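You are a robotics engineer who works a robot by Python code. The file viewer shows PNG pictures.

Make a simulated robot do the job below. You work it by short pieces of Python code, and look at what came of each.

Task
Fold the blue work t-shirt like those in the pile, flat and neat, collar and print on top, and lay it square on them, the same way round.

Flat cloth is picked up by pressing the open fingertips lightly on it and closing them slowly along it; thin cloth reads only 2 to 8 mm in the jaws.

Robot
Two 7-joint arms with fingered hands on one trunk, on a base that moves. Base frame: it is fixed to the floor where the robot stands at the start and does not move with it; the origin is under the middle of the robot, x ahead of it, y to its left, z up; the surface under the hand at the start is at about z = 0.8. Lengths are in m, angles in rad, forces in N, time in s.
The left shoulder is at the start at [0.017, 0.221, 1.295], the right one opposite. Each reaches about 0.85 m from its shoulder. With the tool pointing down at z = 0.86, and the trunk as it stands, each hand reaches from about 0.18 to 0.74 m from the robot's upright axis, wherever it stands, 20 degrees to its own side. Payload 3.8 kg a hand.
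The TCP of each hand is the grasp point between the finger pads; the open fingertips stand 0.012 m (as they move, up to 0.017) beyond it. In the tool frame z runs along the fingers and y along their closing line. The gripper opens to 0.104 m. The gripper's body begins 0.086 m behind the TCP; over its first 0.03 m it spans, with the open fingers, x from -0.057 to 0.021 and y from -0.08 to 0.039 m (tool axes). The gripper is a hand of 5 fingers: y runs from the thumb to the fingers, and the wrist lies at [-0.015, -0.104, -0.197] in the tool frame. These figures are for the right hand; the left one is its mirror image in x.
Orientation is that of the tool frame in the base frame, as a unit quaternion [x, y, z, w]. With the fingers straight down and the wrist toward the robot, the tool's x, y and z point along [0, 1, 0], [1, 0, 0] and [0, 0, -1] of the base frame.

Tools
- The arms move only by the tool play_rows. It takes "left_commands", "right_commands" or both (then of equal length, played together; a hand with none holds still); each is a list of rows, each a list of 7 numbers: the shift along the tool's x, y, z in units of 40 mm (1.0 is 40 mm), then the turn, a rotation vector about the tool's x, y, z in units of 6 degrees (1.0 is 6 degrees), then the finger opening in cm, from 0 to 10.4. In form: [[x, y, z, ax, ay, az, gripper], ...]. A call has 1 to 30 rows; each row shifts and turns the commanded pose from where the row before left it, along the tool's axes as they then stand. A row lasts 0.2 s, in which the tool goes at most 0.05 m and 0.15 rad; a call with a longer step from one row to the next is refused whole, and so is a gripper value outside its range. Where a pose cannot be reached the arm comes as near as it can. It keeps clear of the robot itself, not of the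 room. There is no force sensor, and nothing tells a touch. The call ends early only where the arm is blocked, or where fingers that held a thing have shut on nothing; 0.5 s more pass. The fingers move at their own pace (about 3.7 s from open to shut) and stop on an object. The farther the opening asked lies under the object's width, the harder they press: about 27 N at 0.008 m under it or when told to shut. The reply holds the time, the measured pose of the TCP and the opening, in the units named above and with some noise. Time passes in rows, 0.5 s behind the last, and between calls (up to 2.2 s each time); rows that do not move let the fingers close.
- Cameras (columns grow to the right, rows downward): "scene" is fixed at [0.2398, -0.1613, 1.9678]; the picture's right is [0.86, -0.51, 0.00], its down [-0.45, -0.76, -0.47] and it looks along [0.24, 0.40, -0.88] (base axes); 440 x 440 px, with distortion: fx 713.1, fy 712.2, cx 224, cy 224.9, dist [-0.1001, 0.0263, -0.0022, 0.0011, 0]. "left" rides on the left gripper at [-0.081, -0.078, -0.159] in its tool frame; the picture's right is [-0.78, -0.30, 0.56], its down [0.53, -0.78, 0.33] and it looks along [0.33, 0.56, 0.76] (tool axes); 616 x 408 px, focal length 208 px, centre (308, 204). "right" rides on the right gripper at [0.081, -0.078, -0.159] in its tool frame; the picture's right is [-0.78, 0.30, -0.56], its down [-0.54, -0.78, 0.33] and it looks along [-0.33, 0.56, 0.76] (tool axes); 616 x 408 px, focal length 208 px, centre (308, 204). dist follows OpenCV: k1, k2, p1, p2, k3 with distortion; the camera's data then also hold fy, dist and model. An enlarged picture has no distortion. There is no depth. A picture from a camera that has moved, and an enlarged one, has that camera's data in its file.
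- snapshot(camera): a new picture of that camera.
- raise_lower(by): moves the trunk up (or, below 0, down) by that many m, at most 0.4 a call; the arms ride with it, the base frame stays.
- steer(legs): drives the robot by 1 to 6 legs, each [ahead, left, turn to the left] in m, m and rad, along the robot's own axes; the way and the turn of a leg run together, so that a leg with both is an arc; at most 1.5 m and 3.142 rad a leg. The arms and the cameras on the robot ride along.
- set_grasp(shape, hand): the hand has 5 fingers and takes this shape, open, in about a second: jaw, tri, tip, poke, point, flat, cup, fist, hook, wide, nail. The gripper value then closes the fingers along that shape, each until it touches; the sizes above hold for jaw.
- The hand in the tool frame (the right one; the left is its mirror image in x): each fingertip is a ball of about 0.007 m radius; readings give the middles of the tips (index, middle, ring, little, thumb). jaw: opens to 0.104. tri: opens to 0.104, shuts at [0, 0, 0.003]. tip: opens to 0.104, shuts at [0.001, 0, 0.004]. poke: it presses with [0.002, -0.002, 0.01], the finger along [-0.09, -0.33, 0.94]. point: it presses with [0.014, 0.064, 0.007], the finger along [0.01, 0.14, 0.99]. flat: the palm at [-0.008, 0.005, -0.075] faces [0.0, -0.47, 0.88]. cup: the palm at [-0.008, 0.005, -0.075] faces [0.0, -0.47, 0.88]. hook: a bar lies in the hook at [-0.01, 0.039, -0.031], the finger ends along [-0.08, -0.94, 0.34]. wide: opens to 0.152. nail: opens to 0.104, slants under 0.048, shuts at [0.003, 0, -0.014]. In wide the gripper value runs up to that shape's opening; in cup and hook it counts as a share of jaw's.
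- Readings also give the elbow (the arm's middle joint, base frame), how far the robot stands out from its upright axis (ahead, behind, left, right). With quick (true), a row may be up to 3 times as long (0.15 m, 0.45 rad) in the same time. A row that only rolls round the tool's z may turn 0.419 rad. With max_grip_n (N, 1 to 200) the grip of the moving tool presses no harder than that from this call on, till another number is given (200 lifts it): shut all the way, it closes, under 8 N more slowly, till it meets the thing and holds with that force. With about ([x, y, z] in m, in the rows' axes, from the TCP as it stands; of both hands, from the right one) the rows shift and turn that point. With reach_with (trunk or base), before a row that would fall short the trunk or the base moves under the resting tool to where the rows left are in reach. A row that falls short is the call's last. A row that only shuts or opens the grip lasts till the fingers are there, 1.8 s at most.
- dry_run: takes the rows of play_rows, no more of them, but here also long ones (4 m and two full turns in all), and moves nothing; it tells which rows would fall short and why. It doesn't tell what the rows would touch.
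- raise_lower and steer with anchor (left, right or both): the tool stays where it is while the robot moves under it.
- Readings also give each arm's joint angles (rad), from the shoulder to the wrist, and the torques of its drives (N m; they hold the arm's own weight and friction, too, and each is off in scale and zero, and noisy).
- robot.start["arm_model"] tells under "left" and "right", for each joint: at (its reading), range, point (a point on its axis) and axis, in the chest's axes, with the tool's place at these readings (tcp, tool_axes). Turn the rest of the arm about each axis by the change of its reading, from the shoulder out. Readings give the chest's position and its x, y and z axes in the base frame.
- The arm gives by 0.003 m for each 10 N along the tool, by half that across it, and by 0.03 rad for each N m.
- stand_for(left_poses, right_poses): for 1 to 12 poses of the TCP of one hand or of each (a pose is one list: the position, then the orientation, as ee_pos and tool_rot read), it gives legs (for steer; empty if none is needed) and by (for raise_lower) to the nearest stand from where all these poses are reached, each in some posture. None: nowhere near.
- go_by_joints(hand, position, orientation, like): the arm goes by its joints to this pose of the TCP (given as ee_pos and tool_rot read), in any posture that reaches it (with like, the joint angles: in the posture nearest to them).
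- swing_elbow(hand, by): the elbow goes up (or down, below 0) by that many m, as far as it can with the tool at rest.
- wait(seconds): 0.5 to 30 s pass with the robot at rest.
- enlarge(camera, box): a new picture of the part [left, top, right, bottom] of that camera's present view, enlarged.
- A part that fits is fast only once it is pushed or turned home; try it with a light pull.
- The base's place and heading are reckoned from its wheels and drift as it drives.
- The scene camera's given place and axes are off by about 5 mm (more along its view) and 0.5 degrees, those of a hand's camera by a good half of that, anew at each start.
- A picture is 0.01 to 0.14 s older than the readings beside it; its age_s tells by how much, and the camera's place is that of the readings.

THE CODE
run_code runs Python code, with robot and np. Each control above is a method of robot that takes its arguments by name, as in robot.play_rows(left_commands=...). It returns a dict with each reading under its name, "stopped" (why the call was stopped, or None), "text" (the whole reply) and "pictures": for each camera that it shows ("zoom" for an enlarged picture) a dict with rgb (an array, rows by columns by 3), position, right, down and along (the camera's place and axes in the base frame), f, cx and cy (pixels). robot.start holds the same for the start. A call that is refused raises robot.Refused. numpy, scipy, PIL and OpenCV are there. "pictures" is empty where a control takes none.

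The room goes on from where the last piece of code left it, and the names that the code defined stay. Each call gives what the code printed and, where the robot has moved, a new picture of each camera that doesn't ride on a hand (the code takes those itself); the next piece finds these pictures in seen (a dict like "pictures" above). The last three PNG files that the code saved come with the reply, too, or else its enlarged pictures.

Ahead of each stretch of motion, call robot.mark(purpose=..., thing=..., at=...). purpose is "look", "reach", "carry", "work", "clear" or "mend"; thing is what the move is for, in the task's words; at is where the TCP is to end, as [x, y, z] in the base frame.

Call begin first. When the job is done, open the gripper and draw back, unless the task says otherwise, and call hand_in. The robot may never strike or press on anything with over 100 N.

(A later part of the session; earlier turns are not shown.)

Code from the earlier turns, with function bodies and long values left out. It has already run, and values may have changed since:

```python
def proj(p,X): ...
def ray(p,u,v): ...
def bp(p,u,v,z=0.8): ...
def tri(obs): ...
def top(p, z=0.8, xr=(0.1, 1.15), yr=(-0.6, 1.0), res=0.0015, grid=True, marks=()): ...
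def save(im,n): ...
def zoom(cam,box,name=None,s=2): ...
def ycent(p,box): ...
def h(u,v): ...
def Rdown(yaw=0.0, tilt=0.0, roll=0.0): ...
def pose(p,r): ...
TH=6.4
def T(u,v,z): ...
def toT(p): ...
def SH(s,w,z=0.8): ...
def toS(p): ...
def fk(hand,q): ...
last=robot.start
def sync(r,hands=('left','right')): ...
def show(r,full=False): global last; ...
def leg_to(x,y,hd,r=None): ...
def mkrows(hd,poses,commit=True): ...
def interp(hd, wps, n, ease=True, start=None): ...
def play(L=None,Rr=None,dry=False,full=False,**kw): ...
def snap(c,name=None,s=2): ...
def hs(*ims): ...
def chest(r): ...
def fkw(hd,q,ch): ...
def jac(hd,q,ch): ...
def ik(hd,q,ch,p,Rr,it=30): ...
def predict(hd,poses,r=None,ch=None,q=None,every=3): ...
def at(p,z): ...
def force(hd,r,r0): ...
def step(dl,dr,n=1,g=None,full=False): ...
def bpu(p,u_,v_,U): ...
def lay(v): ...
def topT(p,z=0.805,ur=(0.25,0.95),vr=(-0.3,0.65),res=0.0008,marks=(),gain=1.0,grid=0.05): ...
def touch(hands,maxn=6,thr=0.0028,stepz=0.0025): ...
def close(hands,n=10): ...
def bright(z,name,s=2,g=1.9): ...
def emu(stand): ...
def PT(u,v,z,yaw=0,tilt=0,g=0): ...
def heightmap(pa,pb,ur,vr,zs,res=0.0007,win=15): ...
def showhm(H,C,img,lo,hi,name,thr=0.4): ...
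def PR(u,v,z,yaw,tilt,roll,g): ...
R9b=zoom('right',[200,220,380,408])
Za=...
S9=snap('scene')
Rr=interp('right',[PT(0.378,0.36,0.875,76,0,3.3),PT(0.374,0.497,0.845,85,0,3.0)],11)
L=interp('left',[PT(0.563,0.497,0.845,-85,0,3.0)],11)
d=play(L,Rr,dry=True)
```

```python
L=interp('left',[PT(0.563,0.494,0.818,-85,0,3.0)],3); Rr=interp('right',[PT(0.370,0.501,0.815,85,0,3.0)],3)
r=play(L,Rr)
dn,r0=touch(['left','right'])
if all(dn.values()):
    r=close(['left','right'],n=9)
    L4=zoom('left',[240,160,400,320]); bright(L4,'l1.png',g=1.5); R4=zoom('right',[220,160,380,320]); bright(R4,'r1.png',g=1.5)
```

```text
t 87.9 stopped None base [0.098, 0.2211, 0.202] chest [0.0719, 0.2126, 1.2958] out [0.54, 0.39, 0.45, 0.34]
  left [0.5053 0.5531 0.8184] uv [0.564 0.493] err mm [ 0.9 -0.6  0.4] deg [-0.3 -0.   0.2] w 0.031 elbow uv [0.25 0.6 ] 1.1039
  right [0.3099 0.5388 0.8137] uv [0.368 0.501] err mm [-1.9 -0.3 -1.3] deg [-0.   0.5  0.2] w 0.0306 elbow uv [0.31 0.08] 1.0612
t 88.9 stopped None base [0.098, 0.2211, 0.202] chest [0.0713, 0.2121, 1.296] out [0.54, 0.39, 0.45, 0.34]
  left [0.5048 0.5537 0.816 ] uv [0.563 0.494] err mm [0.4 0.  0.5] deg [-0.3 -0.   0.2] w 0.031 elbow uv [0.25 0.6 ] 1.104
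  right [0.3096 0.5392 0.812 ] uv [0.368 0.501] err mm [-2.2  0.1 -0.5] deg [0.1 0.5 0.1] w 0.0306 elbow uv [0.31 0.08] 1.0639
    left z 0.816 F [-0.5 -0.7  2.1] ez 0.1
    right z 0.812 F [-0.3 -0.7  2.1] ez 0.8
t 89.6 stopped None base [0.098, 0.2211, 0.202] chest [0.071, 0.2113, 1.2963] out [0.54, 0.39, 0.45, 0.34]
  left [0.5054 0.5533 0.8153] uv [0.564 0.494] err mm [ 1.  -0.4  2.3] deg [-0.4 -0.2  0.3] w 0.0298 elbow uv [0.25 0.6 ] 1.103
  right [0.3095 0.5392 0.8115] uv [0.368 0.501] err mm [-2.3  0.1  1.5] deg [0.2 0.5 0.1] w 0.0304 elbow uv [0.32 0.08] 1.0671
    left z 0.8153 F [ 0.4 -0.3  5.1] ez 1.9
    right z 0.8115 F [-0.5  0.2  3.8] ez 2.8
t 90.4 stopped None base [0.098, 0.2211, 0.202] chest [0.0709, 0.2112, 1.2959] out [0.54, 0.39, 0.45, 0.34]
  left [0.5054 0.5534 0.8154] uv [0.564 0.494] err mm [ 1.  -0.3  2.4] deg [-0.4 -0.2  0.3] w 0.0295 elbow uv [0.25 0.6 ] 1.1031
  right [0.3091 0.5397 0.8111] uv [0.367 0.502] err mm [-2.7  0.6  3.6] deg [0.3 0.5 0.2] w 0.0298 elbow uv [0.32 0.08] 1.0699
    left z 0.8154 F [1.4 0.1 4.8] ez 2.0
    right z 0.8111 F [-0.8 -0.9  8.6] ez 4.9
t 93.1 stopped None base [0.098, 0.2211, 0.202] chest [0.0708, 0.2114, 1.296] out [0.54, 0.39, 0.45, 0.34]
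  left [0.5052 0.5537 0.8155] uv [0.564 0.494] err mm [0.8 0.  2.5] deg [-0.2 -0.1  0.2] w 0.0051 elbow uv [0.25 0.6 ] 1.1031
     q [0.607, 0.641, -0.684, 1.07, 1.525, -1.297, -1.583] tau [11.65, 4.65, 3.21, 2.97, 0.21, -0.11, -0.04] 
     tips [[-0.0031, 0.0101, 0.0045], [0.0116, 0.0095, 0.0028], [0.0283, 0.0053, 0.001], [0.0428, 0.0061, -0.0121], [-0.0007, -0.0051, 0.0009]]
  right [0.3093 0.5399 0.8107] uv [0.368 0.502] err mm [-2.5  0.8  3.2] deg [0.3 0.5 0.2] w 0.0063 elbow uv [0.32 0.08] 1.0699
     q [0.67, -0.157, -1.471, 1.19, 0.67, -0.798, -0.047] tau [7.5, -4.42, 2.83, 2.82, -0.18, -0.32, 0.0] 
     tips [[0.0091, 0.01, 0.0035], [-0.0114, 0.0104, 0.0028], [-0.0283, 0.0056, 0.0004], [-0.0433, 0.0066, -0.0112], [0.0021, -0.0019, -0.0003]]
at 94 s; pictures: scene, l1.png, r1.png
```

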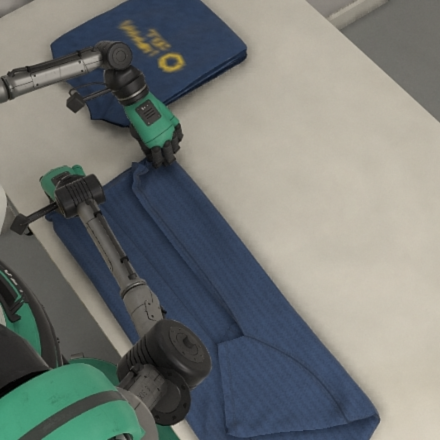

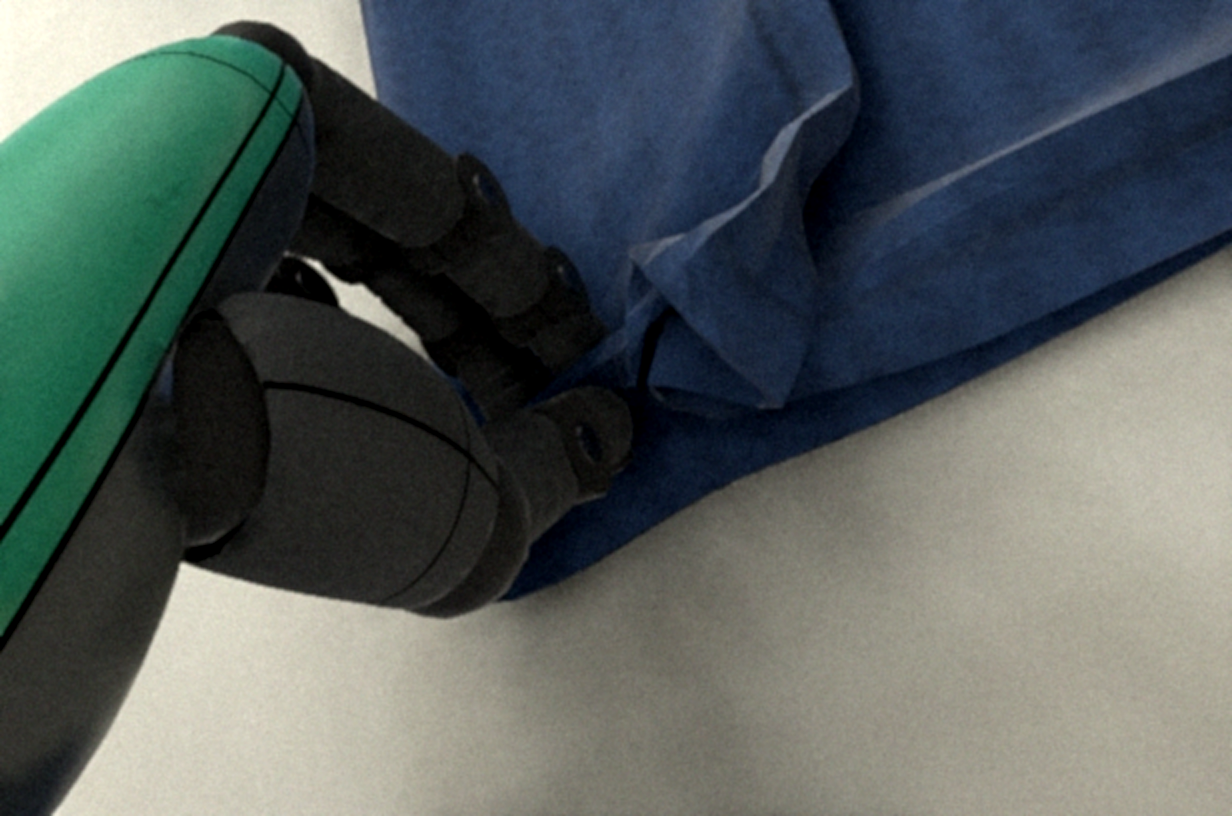

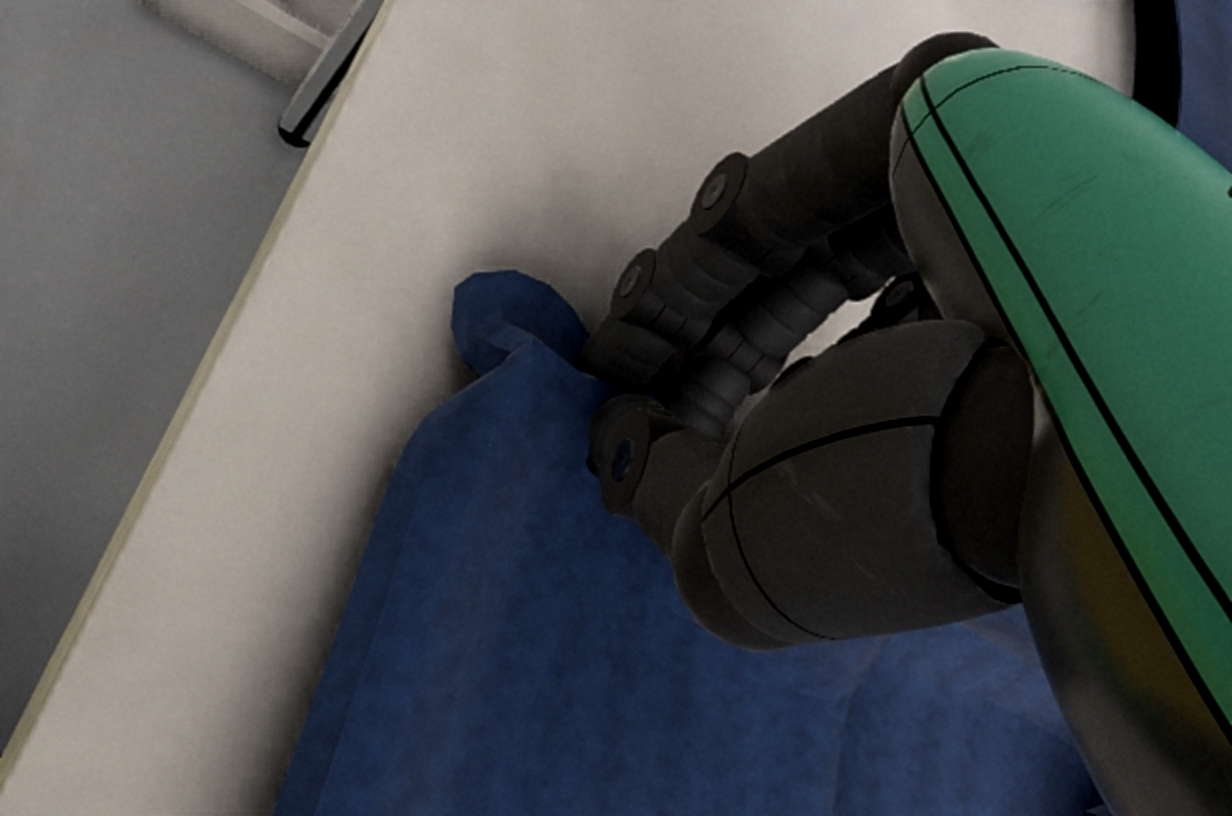

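```python
robot.mark(purpose='work',thing='blue work t-shirt',at=[float(x) for x in T(0.37,0.06,0.835)])
L=interp('left',[PT(0.565,0.492,0.90,-85,0,0)],6); Rr=interp('right',[PT(0.369,0.499,0.896,85,5,0)],6)
r=play(L,Rr,full=True)
L4=snap('left'); bright(L4,'l1.png',g=1.5); R4=snap('right'); bright(R4,'r1.png',g=1.5)
```

```text
t 95.6 stopped None base [0.098, 0.2211, 0.202] chest [0.0716, 0.2125, 1.2957] out [0.54, 0.39, 0.48, 0.34]
  left [0.5072 0.5532 0.8998] uv [0.566 0.493] err mm [ 0.6  1.3 -0.2] deg [-0.1 -0.   0.2] w 0.0015 elbow uv [0.24 0.63] 1.1239
     q [0.634, 0.754, -0.641, 1.318, 1.552, -1.398, -1.388] tau [14.89, 5.25, 5.8, 4.05, 0.9, 0.03, -0.04] 
     tips [[-0.0078, 0.0105, 0.0054], [0.0109, 0.0088, 0.0045], [0.0282, 0.003, 0.0009], [0.0431, 0.004, -0.0132], [-0.0041, -0.0053, 0.0009]]
  right [0.3097 0.5371 0.8947] uv [0.368 0.499] err mm [-1.4  0.1 -1.3] deg [-0.4  0.4  0.1] w 0.0017 elbow uv [0.36 0.05] 1.0972
     q [0.836, -0.045, -1.511, 1.492, 0.714, -0.869, 0.152] tau [11.37, -5.68, 7.42, 5.15, -0.12, 0.88, 0.06] 
     tips [[0.013, 0.0059, 0.0035], [-0.0109, 0.0098, 0.0037], [-0.0277, 0.0033, -0.0003], [-0.0435, 0.0053, -0.0121], [0.0013, 0.001, -0.0015]]
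at 96 s; pictures: scene, l1.png, r1.png
```

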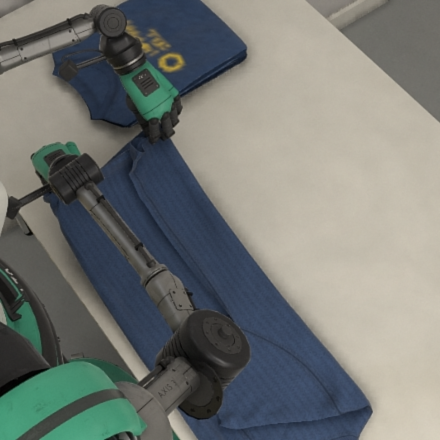

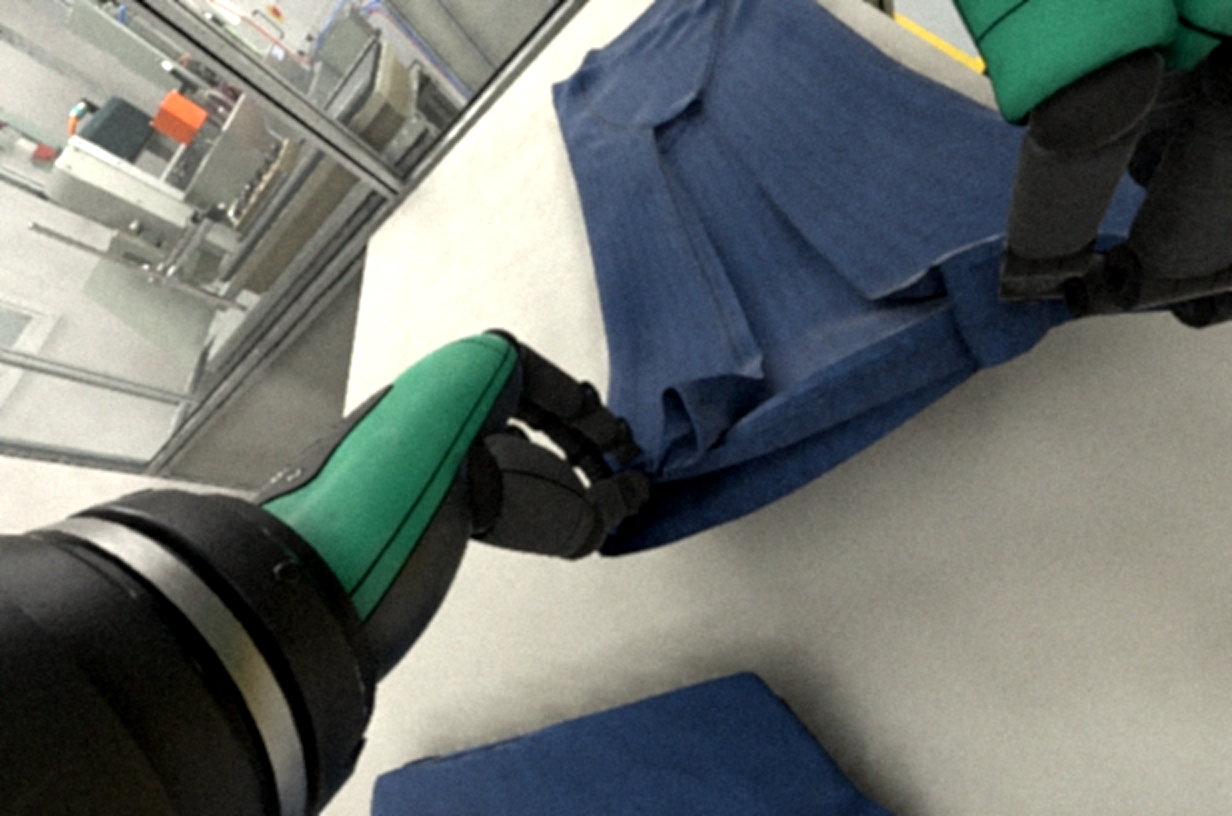

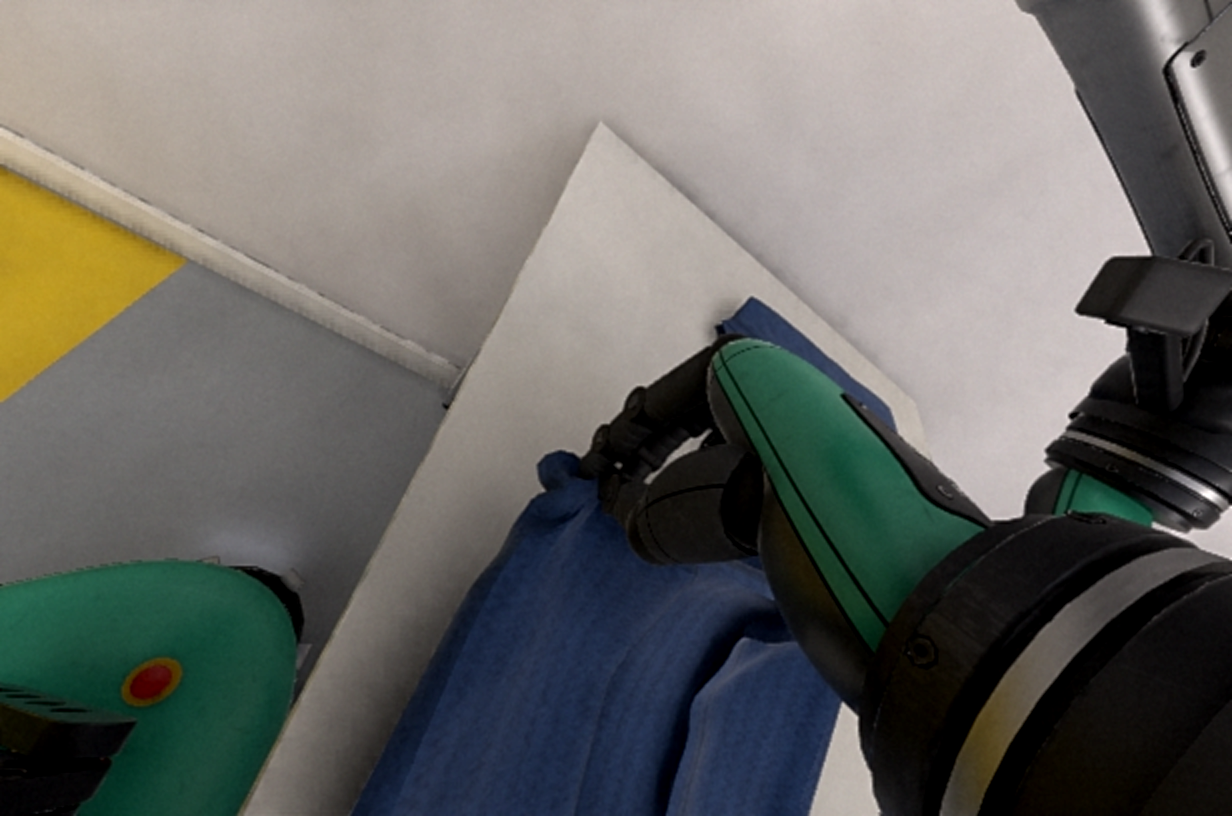

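```python
L=interp('left',[PT(0.566,0.525,1.00,-85,3,0),PT(0.566,0.535,1.075,-85,5,0),PT(0.566,0.47,1.087,-85,5,0),PT(0.566,0.40,1.085,-85,5,0)],17)
Rr=interp('right',[PT(0.369,0.532,0.996,85,12,0),PT(0.369,0.542,1.071,85,18,0),PT(0.369,0.477,1.083,85,20,0),PT(0.369,0.407,1.081,85,20,0)],17)
L2_=interp('left',[PT(0.566,0.22,0.96,-85,0,0),PT(0.566,0.07,0.835,-85,-8,0)],13,start=L[-1])
R2_=interp('right',[PT(0.369,0.225,0.956,85,20,0),PT(0.369,0.075,0.832,85,20,0)],13,start=Rr[-1])
predict('right',Rr+R2_,every=3);predict('left',L+L2_,every=5)
d=play(L+L2_,Rr+R2_,dry=True)
```

```text
right 0 tcp [0.37 0.5 ] 0.91 err 0.0 0.0 elbow [0.36 0.05] 1.098 q [ 0.84 -0.05 -1.5   1.51  0.7  -0.87  0.16]
right 3 tcp [0.37 0.52] 0.95 err 0.0 0.0 elbow [0.37 0.06] 1.108 q [ 0.88 -0.07 -1.45  1.56  0.71 -0.91  0.19]
right 6 tcp [0.37 0.54] 1.02 err 0.0 0.0 elbow [0.38 0.06] 1.122 q [ 0.93 -0.09 -1.38  1.63  0.73 -0.95  0.22]
right 9 tcp [0.37 0.54] 1.07 err 0.0 0.0 elbow [0.39 0.06] 1.132 q [ 0.97 -0.08 -1.31  1.72  0.74 -0.98  0.25]
right 12 tcp [0.37 0.47] 1.08 err 0.0 0.0 elbow [ 0.39 -0.01] 1.121 q [ 0.93  0.16 -1.27  2.    0.77 -1.    0.26]
right 15 tcp [0.37 0.42] 1.08 err 0.0 0.0 elbow [ 0.39 -0.06] 1.119 q [ 0.9   0.32 -1.24  2.16  0.81 -1.    0.24]
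right 18 tcp [0.37 0.37] 1.06 err 0.0 0.0 elbow [ 0.36 -0.11] 1.116 q [ 0.83  0.52 -1.24  2.27  0.83 -0.92  0.18]
right 21 tcp [0.37 0.28] 1.0 err 0.0 0.0 elbow [ 0.31 -0.21] 1.139 q [ 0.7   0.88 -1.27  2.37  0.92 -0.66 -0.03]
right 24 tcp [0.37 0.19] 0.93 err 0.0 0.0 elbow [ 0.26 -0.27] 1.193 q [ 0.67  1.21 -1.43  2.31  1.36 -0.33 -0.62]
right 27 tcp [0.37 0.11] 0.86 err 0.0 0.0 elbow [ 0.23 -0.28] 1.205 q [ 0.43  1.32 -1.32  2.11  2.22 -0.33 -1.65]
right 29 tcp [0.37 0.07] 0.83 err 0.0 0.0 elbow [ 0.22 -0.28] 1.201 q [ 0.29  1.32 -1.22  1.99  2.45 -0.41 -1.93]
left 0 tcp [0.57 0.5 ] 0.91 err 0.0 0.0 elbow [0.24 0.63] 1.128 q [ 0.64  0.77 -0.63  1.33  1.56 -1.42 -1.38]
left 5 tcp [0.57 0.52] 1.0 err 0.0 0.0 elbow [0.24 0.65] 1.155 q [ 0.72  0.86 -0.55  1.39  1.67 -1.56 -1.33]
left 10 tcp [0.57 0.51] 1.08 err 0.0 0.0 elbow [0.26 0.65] 1.177 q [ 0.84  0.87 -0.51  1.47  1.75 -1.66 -1.17]
left 15 tcp [0.57 0.41] 1.09 err 0.0 0.0 elbow [0.28 0.63] 1.161 q [ 0.85  0.76 -0.58  1.63  1.66 -1.56 -0.95]
left 20 tcp [0.57 0.31] 1.02 err 0.0 0.0 elbow [0.3  0.59] 1.132 q [ 0.82  0.57 -0.76  1.66  1.45 -1.42 -0.82]
left 25 tcp [0.57 0.15] 0.91 err 0.0 0.0 elbow [0.33 0.47] 1.103 q [ 0.83  0.17 -1.04  1.32  1.13 -1.21 -0.73]
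left 29 tcp [0.57 0.07] 0.84 err 0.0 0.0 elbow [0.34 0.37] 1.116 q [ 0.86 -0.19 -1.14  0.8   1.04 -1.04 -0.8 ]
every row is in reach
left fingertips at the last pose, as now bent (base frame): [[0.551, 0.122, 0.83], [0.569, 0.127, 0.831], [0.585, 0.136, 0.835], [0.6, 0.136, 0.848], [0.552, 0.137, 0.836]]
right fingertips at the last pose, as now bent (base frame): [[0.349, 0.123, 0.83], [0.369, 0.128, 0.83], [0.385, 0.119, 0.832], [0.399, 0.116, 0.844], [0.36, 0.117, 0.833]]
at 96 s; pictures: scene
```

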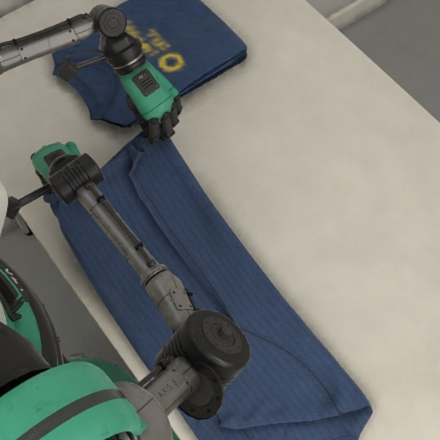

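```python
r=play(L,Rr,full=True)
S10=snap('scene'); save(topT(S10,z=0.808,gain=1.8,ur=(0.25,0.7)),'t0.png')
L4=snap('left'); bright(L4,'l1.png',g=1.5); R4=snap('right'); bright(R4,'r1.png',g=1.5)
```

```text
t 100.3 stopped None base [0.098, 0.2211, 0.202] chest [0.0715, 0.2121, 1.296] out [0.53, 0.39, 0.49, 0.37]
  left [0.5182 0.4615 1.0849] uv [0.566 0.401] err mm [ 0.3  0.9 -0.1] deg [-0.1 -0.1  0.3] w 0.0015 elbow uv [0.28 0.63] 1.1599
     q [0.852, 0.742, -0.599, 1.639, 1.653, -1.55, -0.929] tau [15.41, 3.35, 6.43, 3.74, 0.74, 0.38, -0.01] 
     tips [[-0.0078, 0.0105, 0.0054], [0.0109, 0.0088, 0.0045], [0.0282, 0.003, 0.0009], [0.0431, 0.004, -0.0132], [-0.0041, -0.0053, 0.0009]]
  right [0.3207 0.4462 1.0795] uv [0.368 0.408] err mm [-0.6  0.6 -1.5] deg [-0.1  0.3  0.1] w 0.0006 elbow uv [ 0.42 -0.08] 1.1931
     q [1.206, 0.422, -1.478, 2.183, 0.848, -0.784, 0.476] tau [12.81, -0.93, 8.75, 2.47, -0.36, 0.8, -0.01] 
     tips [[0.0077, 0.0069, 0.004], [-0.013, 0.0109, 0.0044], [-0.0277, 0.0033, -0.0003], [-0.0419, 0.0039, -0.012], [-0.0026, 0.0032, -0.0012]]
at 101 s; pictures: scene, t0.png, l1.png, r1.png
```

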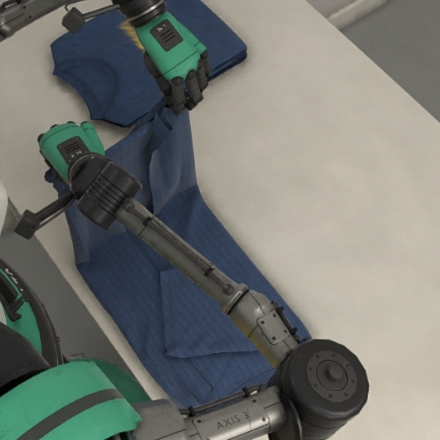

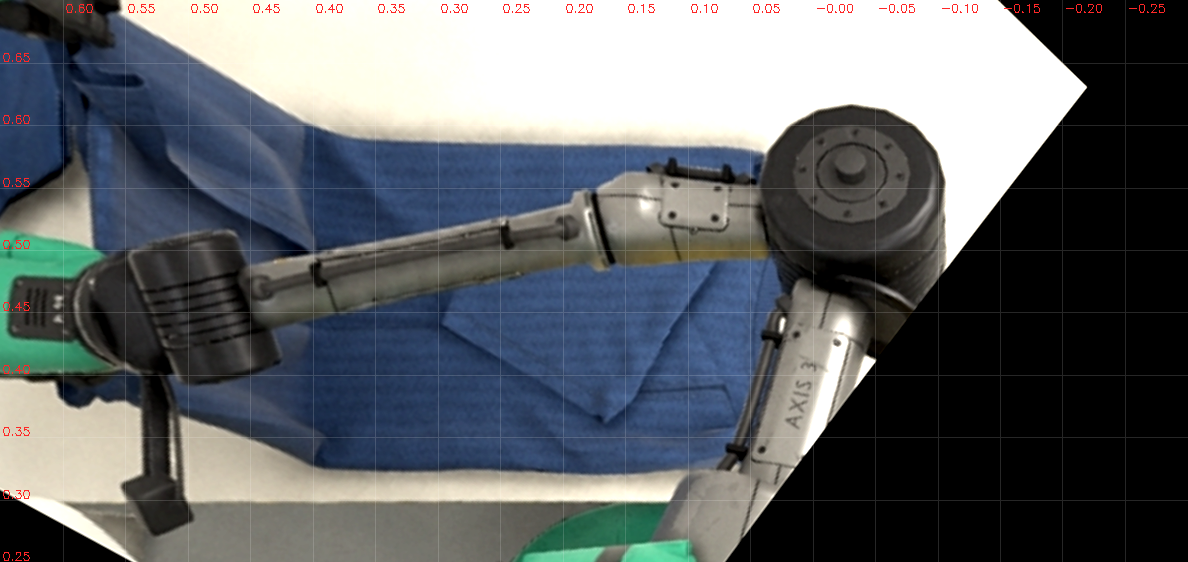

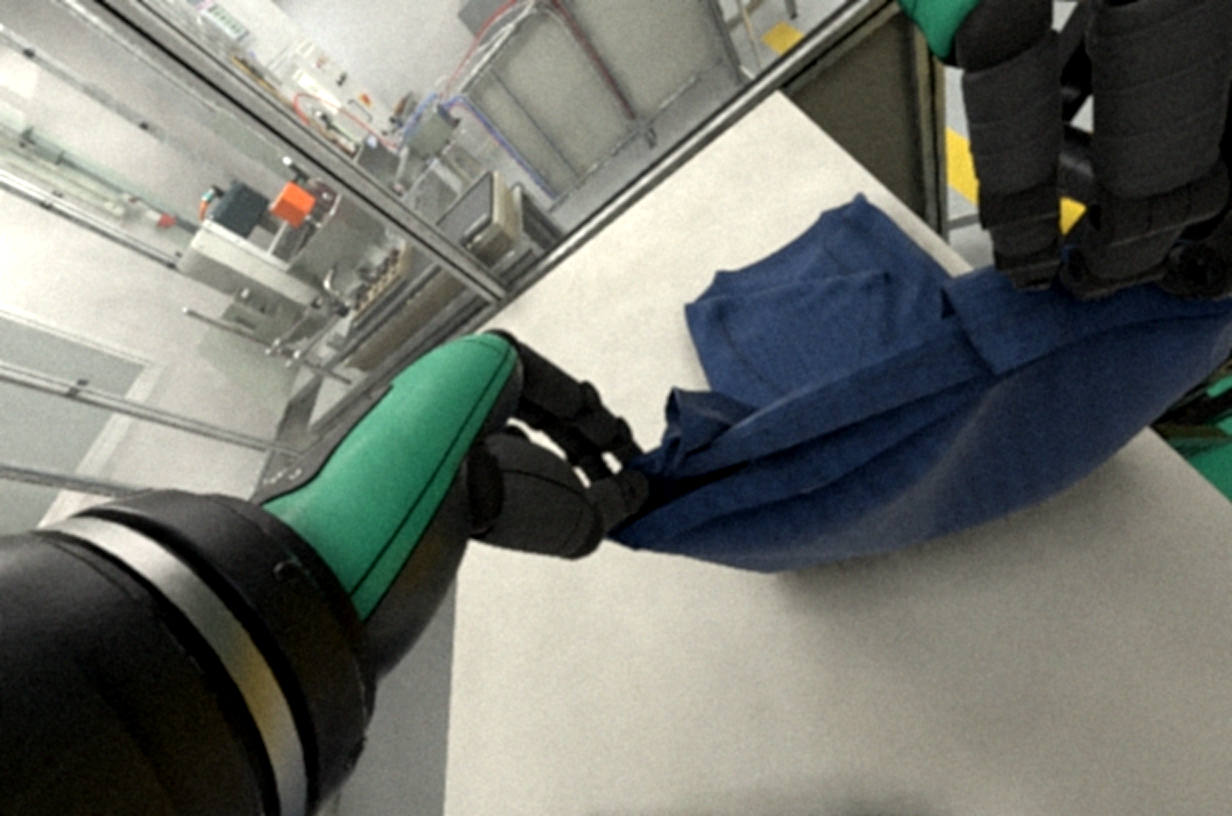

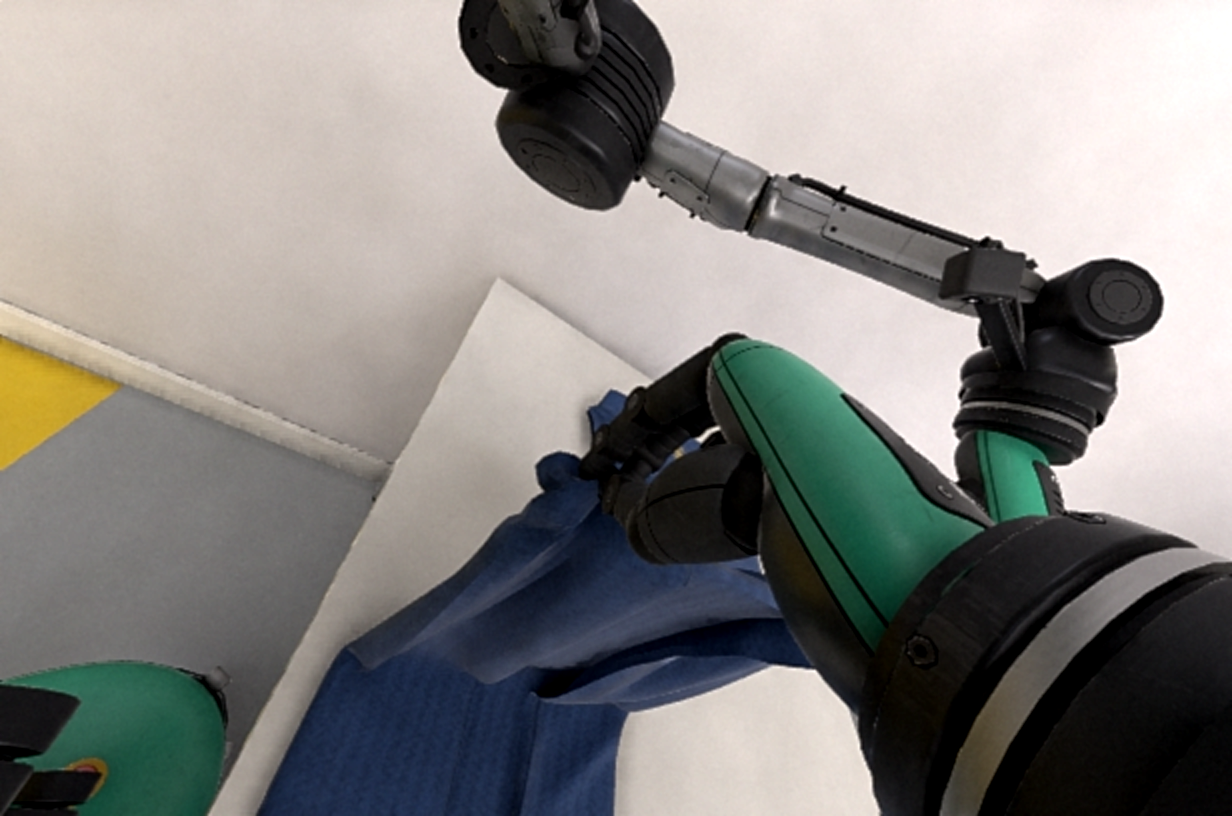

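```python
save(topT(L4,z=0.808,gain=1.8,ur=(0.25,0.7),vr=(-0.1,0.5),res=0.0007),'t1.png')
Lq=[PT(0.566,0.40,1.085,-85,5),PT(0.566,0.36,1.105,-85,5),PT(0.566,0.22,0.98,-85,3),PT(0.566,0.075,0.838,-85,0),PT(0.566,0.03,0.835,-85,0),PT(0.566,0.08,0.88,-88,0),PT(0.566,0.2,0.89,-92,0),PT(0.566,0.28,0.89,-96,0),PT(0.563,0.35,0.87,-100,0),PT(0.563,0.35,0.815,-100,0),PT(0.563,0.35,1.0,-100,20),PT(0.563,0.35,1.2,-100,35)]
Rq=[PT(0.369,0.407,1.081,85,20),PT(0.369,0.367,1.10,85,18),PT(0.369,0.227,0.976,85,14),PT(0.369,0.082,0.834,85,10),PT(0.369,0.035,0.83,85,3),PT(0.369,0.07,0.88,50,0),PT(0.36,0.18,0.89,0,0),PT(0.355,0.28,0.89,-45,0),PT(0.355,0.35,0.87,-75,0),PT(0.355,0.35,0.812,-75,0),PT(0.355,0.35,1.0,-75,20),PT(0.355,0.35,1.2,-75,35)]
for st in [(0.10,0.45,-30),(0.10,0.40,-30),(0.08,0.40,-25),(0.09,0.35,-20),(0.06,0.42,-35)]:
    f=emu(st); print('STAND',st)
    try:
        d=robot.dry_run(left_commands=mkrows('left',f(Lq),False),right_commands=mkrows('right',f(Rq),False)); print('\n'.join(l for l in d['text'].split('\n') if 'fingertips' not in l))
    except Exception as e: print(e)
```

```text
STAND (0.1, 0.45, -30)
left hand would fall short: row 4, 5, 6 (row 4: the arm is stretched; short by 0.009 m and 0.0 rad; another posture of the arm reaches the last pose; with reach_with the robot looks for a place from which the rows are in reach)
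right hand would fall short: row 12 (row 12: the arm would meet the robot's body; short by 0.155 m and 0.192 rad; no clear posture reaches the last pose from here; it does with the base 0.0 m ahead and 0.1 to the left; it does with the tool turned by [0.14, 0.227, 0.0] rad about the base axes; with reach_with the robot looks for a place from which the rows are in reach)
STAND (0.1, 0.4, -30)
left hand would fall short: row 5 (row 5: the arm is stretched; short by 0.007 m and 0.0 rad; another posture of the arm reaches the last pose; with reach_with the robot looks for a place from which the rows are in reach)
right hand would fall short: row 11, 12 (row 11: joint 2, 6 at its end (1 is at the shoulder); short by 0.047 m and 0.087 rad; no clear posture reaches the last pose from here; it does with the base -0.071 m ahead and 0.071 to the left; it does with the tool turned by [0.279, 0.436, 0.0] rad about the base axes; with reach_with the robot looks for a place from which the rows are in reach)
STAND (0.08, 0.4, -25)
left hand would fall short: row 5, 6 (row 5: the arm is stretched; short by 0.046 m and 0.0 rad; another posture of the arm reaches the last pose; with reach_with the robot looks for a place from which the rows are in reach)
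right hand would fall short: row 11, 12 (row 11: joint 2, 6 at its end (1 is at the shoulder); short by 0.018 m and 0.035 rad; no clear posture reaches the last pose from here; it does with the base 0.0 m ahead and 0.1 to the left; it does with the tool turned by [0.157, 0.209, 0.0] rad about the base axes; with reach_with the robot looks for a place from which the rows are in reach)
STAND (0.09, 0.35, -20)
left hand would fall short: row 5 (row 5: the arm is stretched; short by 0.012 m and 0.0 rad; another posture of the arm reaches the last pose; with reach_with the robot looks for a place from which the rows are in reach)
right hand would fall short: row 11, 12 (row 11: joint 2, 6, 7 at its end (1 is at the shoulder); short by 0.071 m and 0.14 rad; no clear posture reaches the last pose from here; it does with the base -0.071 m ahead and 0.071 to the left; it does with the tool turned by [0.175, 0.192, 0.0] rad about the base axes; with reach_with the robot looks for a place from which the rows are in reach)
STAND (0.06, 0.42, -35)
left hand would fall short: row 5, 6 (row 5: the arm is stretched; short by 0.035 m and 0.0 rad; another posture of the arm reaches the last pose; with reach_with the robot looks for a place from which the rows are in reach)
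right hand would fall short: row 11, 12 (row 11: joint 2, 6 at its end (1 is at the shoulder); short by 0.041 m and 0.087 rad; no clear posture reaches the last pose from here; it does with the base -0.071 m ahead and 0.071 to the left; it does with the tool turned by [0.122, 0.227, 0.0] rad about the base axes; with reach_with the robot looks for a place from which the rows are in reach)
at 101 s; pictures: scene, t1.png
```

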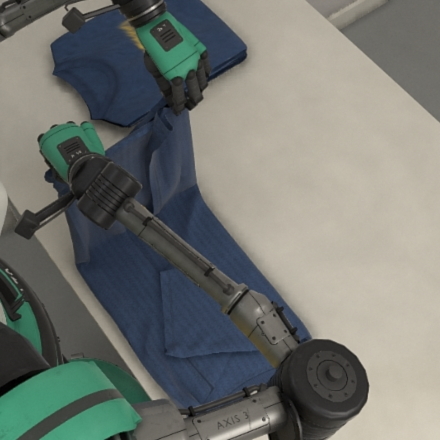

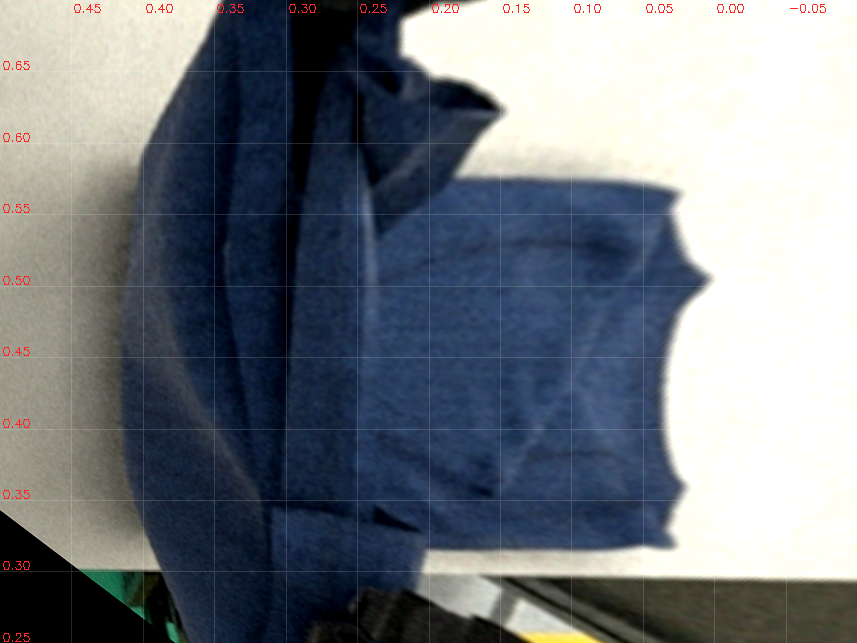

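```python
st=(0.11,0.32,-15); f=emu(st)
d=robot.dry_run(left_commands=mkrows('left',f(Lq[:6]),False),right_commands=mkrows('right',f(Rq[:6]),False)); print(d['text'].split('\n')[0])
if 'every row' in d['text']:
    b=T(st[0],st[1],0)
    r=robot.steer(legs=[leg_to(b[0],b[1],np.radians(st[2]+TH))],anchor='both'); show(r,True); print(r['text'][:200])
    S10=snap('scene'); save(topT(S10,z=0.808,gain=1.8,ur=(0.25,0.7)),'t0.png'); L4=snap('left'); save(topT(L4,z=0.808,gain=1.8,ur=(0.25,0.7),vr=(-0.1,0.5),res=0.0007),'t1.png')
```

```text
every row is in reach
t 104.5 stopped None base [0.0675, 0.3287, -0.139] chest [0.0456, 0.3322, 1.2961] out [0.49, 0.38, 0.55, 0.38]
  left [0.5168 0.4658 1.0848] uv [0.566 0.405] err mm [-1.1  5.2 -0.2] deg [-0.2 -0.1  0.2] w 0.0015 elbow uv [0.34 0.74] 1.1751
     q [0.557, 1.047, -0.407, 1.969, 1.648, -1.302, -0.63] tau [11.35, 6.8, 7.31, 2.85, 0.65, 0.73, -0.04] 
     tips [[-0.0078, 0.0105, 0.0054], [0.0109, 0.0088, 0.0045], [0.0282, 0.003, 0.0009], [0.0431, 0.004, -0.0132], [-0.0041, -0.0053, 0.0009]]
  right [0.3195 0.4496 1.0791] uv [0.368 0.411] err mm [-1.8  4.  -1.9] deg [-0.1  0.4  0.3] w 0.0006 elbow uv [ 0.29 -0.07] 1.221
     q [1.312, 0.496, -1.546, 2.168, 1.426, -0.63, -0.136] tau [12.76, -0.68, 9.32, 2.04, 0.07, 0.87, 0.03] 
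     tips [[0.0077, 0.0069, 0.004], [-0.013, 0.0109, 0.0044], [-0.0277, 0.0033, -0.0003], [-0.0419, 0.0039, -0.012], [-0.0026, 0.0032, -0.0012]]
t: 104.5
left_ee_pos: [0.5168, 0.4658, 1.0848]
left_tool_rot: [0.994, 0.101, 0.005, 0.045]
left_grip_width: 0.0015
left_shape: jaw
left_fingertips: [[-0.0078, 0.0105, 0.0054], [0.0109, 0.0088, 0.0045]
at 106 s; pictures: scene, t0.png, t1.png
```

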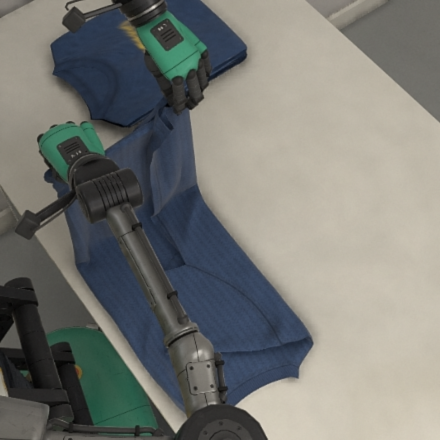

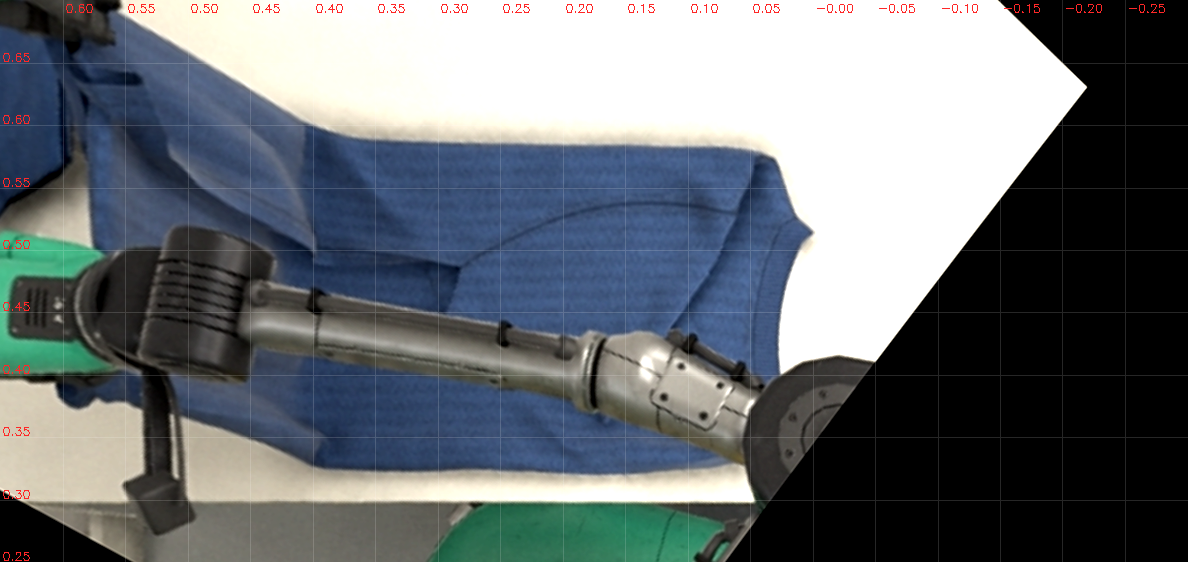

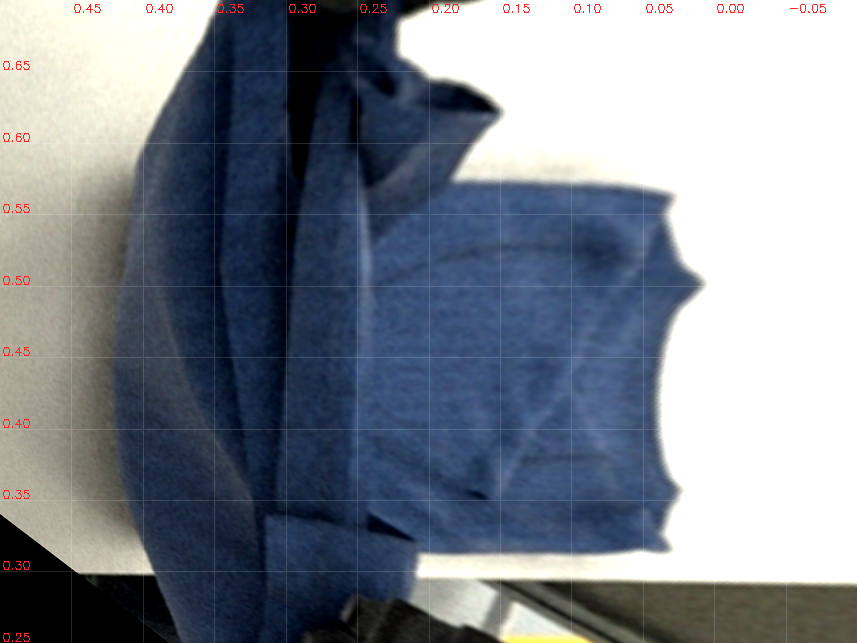

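```python
sync(last)
L=interp('left',[PT(0.563,0.355,1.103,-85,5),PT(0.556,0.24,1.015,-85,3),PT(0.549,0.105,0.872,-85,0)],18)
Rr=interp('right',[PT(0.366,0.361,1.099,85,18),PT(0.359,0.246,1.011,85,16),PT(0.352,0.111,0.868,85,14)],18)
predict('right',Rr,every=4)
d=play(L,Rr,dry=True)
if 'every row' in d['text']:
    r=play(L,Rr,full=True)
    S10=snap('scene'); save(topT(S10,z=0.815,gain=1.8,ur=(0.25,0.7)),'t0.png'); R4=snap('right'); bright(R4,'r1.png',g=1.6); L4=snap('left'); bright(L4,'l1.png',g=1.6)
```

```text
right 0 tcp [0.37 0.4 ] 1.09 err 0.0 0.0 elbow [ 0.28 -0.08] 1.227 q [ 1.33  0.54 -1.53  2.19  1.47 -0.65 -0.16]
right 4 tcp [0.36 0.33] 1.09 err 0.0 0.0 elbow [ 0.23 -0.13] 1.236 q [ 1.32  0.77 -1.48  2.29  1.66 -0.7  -0.37]
right 8 tcp [0.36 0.25] 1.01 err 0.0 0.0 elbow [ 0.16 -0.17] 1.22 q [ 1.15  1.02 -1.52  2.26  1.8  -0.7  -0.82]
right 12 tcp [0.35 0.17] 0.94 err 0.0 0.0 elbow [ 0.12 -0.18] 1.214 q [ 0.99  1.16 -1.53  2.11  1.99 -0.72 -1.25]
right 16 tcp [0.35 0.12] 0.88 err 0.0 0.0 elbow [ 0.1  -0.17] 1.203 q [ 0.88  1.17 -1.52  1.92  2.12 -0.75 -1.55]
right 17 tcp [0.35 0.11] 0.87 err 0.0 0.0 elbow [ 0.1  -0.17] 1.201 q [ 0.86  1.16 -1.52  1.88  2.14 -0.76 -1.6 ]
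every row is in reach
left fingertips at the last pose, as now bent (base frame): [[0.528, 0.153, 0.868], [0.546, 0.158, 0.869], [0.562, 0.167, 0.872], [0.577, 0.169, 0.886], [0.529, 0.168, 0.872]]
right fingertips at the last pose, as now bent (base frame): [[0.329, 0.156, 0.866], [0.349, 0.161, 0.866], [0.365, 0.152, 0.869], [0.379, 0.151, 0.881], [0.34, 0.151, 0.87]]
t 109.8 stopped None base [0.0675, 0.3287, -0.139] chest [0.0456, 0.331, 1.2957] out [0.55, 0.38, 0.32, 0.54]
  left [0.5336 0.1651 0.8718] uv [0.549 0.105] err mm [-0.3 -0.4 -0.2] deg [-0.1 -0.4 -0.1] w 0.0008 elbow uv [0.38 0.49] 1.091
     q [0.77, 0.147, -1.014, 1.222, 0.965, -0.983, -0.485] tau [15.19, -2.51, 4.73, 6.34, 0.35, 0.69, 0.08] 
     tips [[-0.0078, 0.0105, 0.0054], [0.0109, 0.0088, 0.0045], [0.0282, 0.003, 0.0009], [0.0431, 0.004, -0.0132], [-0.004, -0.0039, 0.0021]]
  right [0.3376 0.1487 0.868 ] uv [0.352 0.11 ] err mm [ 0.2 -0.8  0. ] deg [-0.1  0.1  0.2] w 0.0006 elbow uv [ 0.1  -0.17] 1.1991
     q [0.846, 1.161, -1.504, 1.883, 2.124, -0.771, -1.587] tau [10.15, 4.98, 7.03, 3.49, 0.39, 0.01, 0.11] 
     tips [[0.0077, 0.0069, 0.004], [-0.013, 0.0109, 0.0044], [-0.0277, 0.0033, -0.0003], [-0.0419, 0.0039, -0.012], [-0.0026, 0.0032, -0.0012]]
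at 110 s; pictures: scene, t0.png, r1.png, l1.png
```

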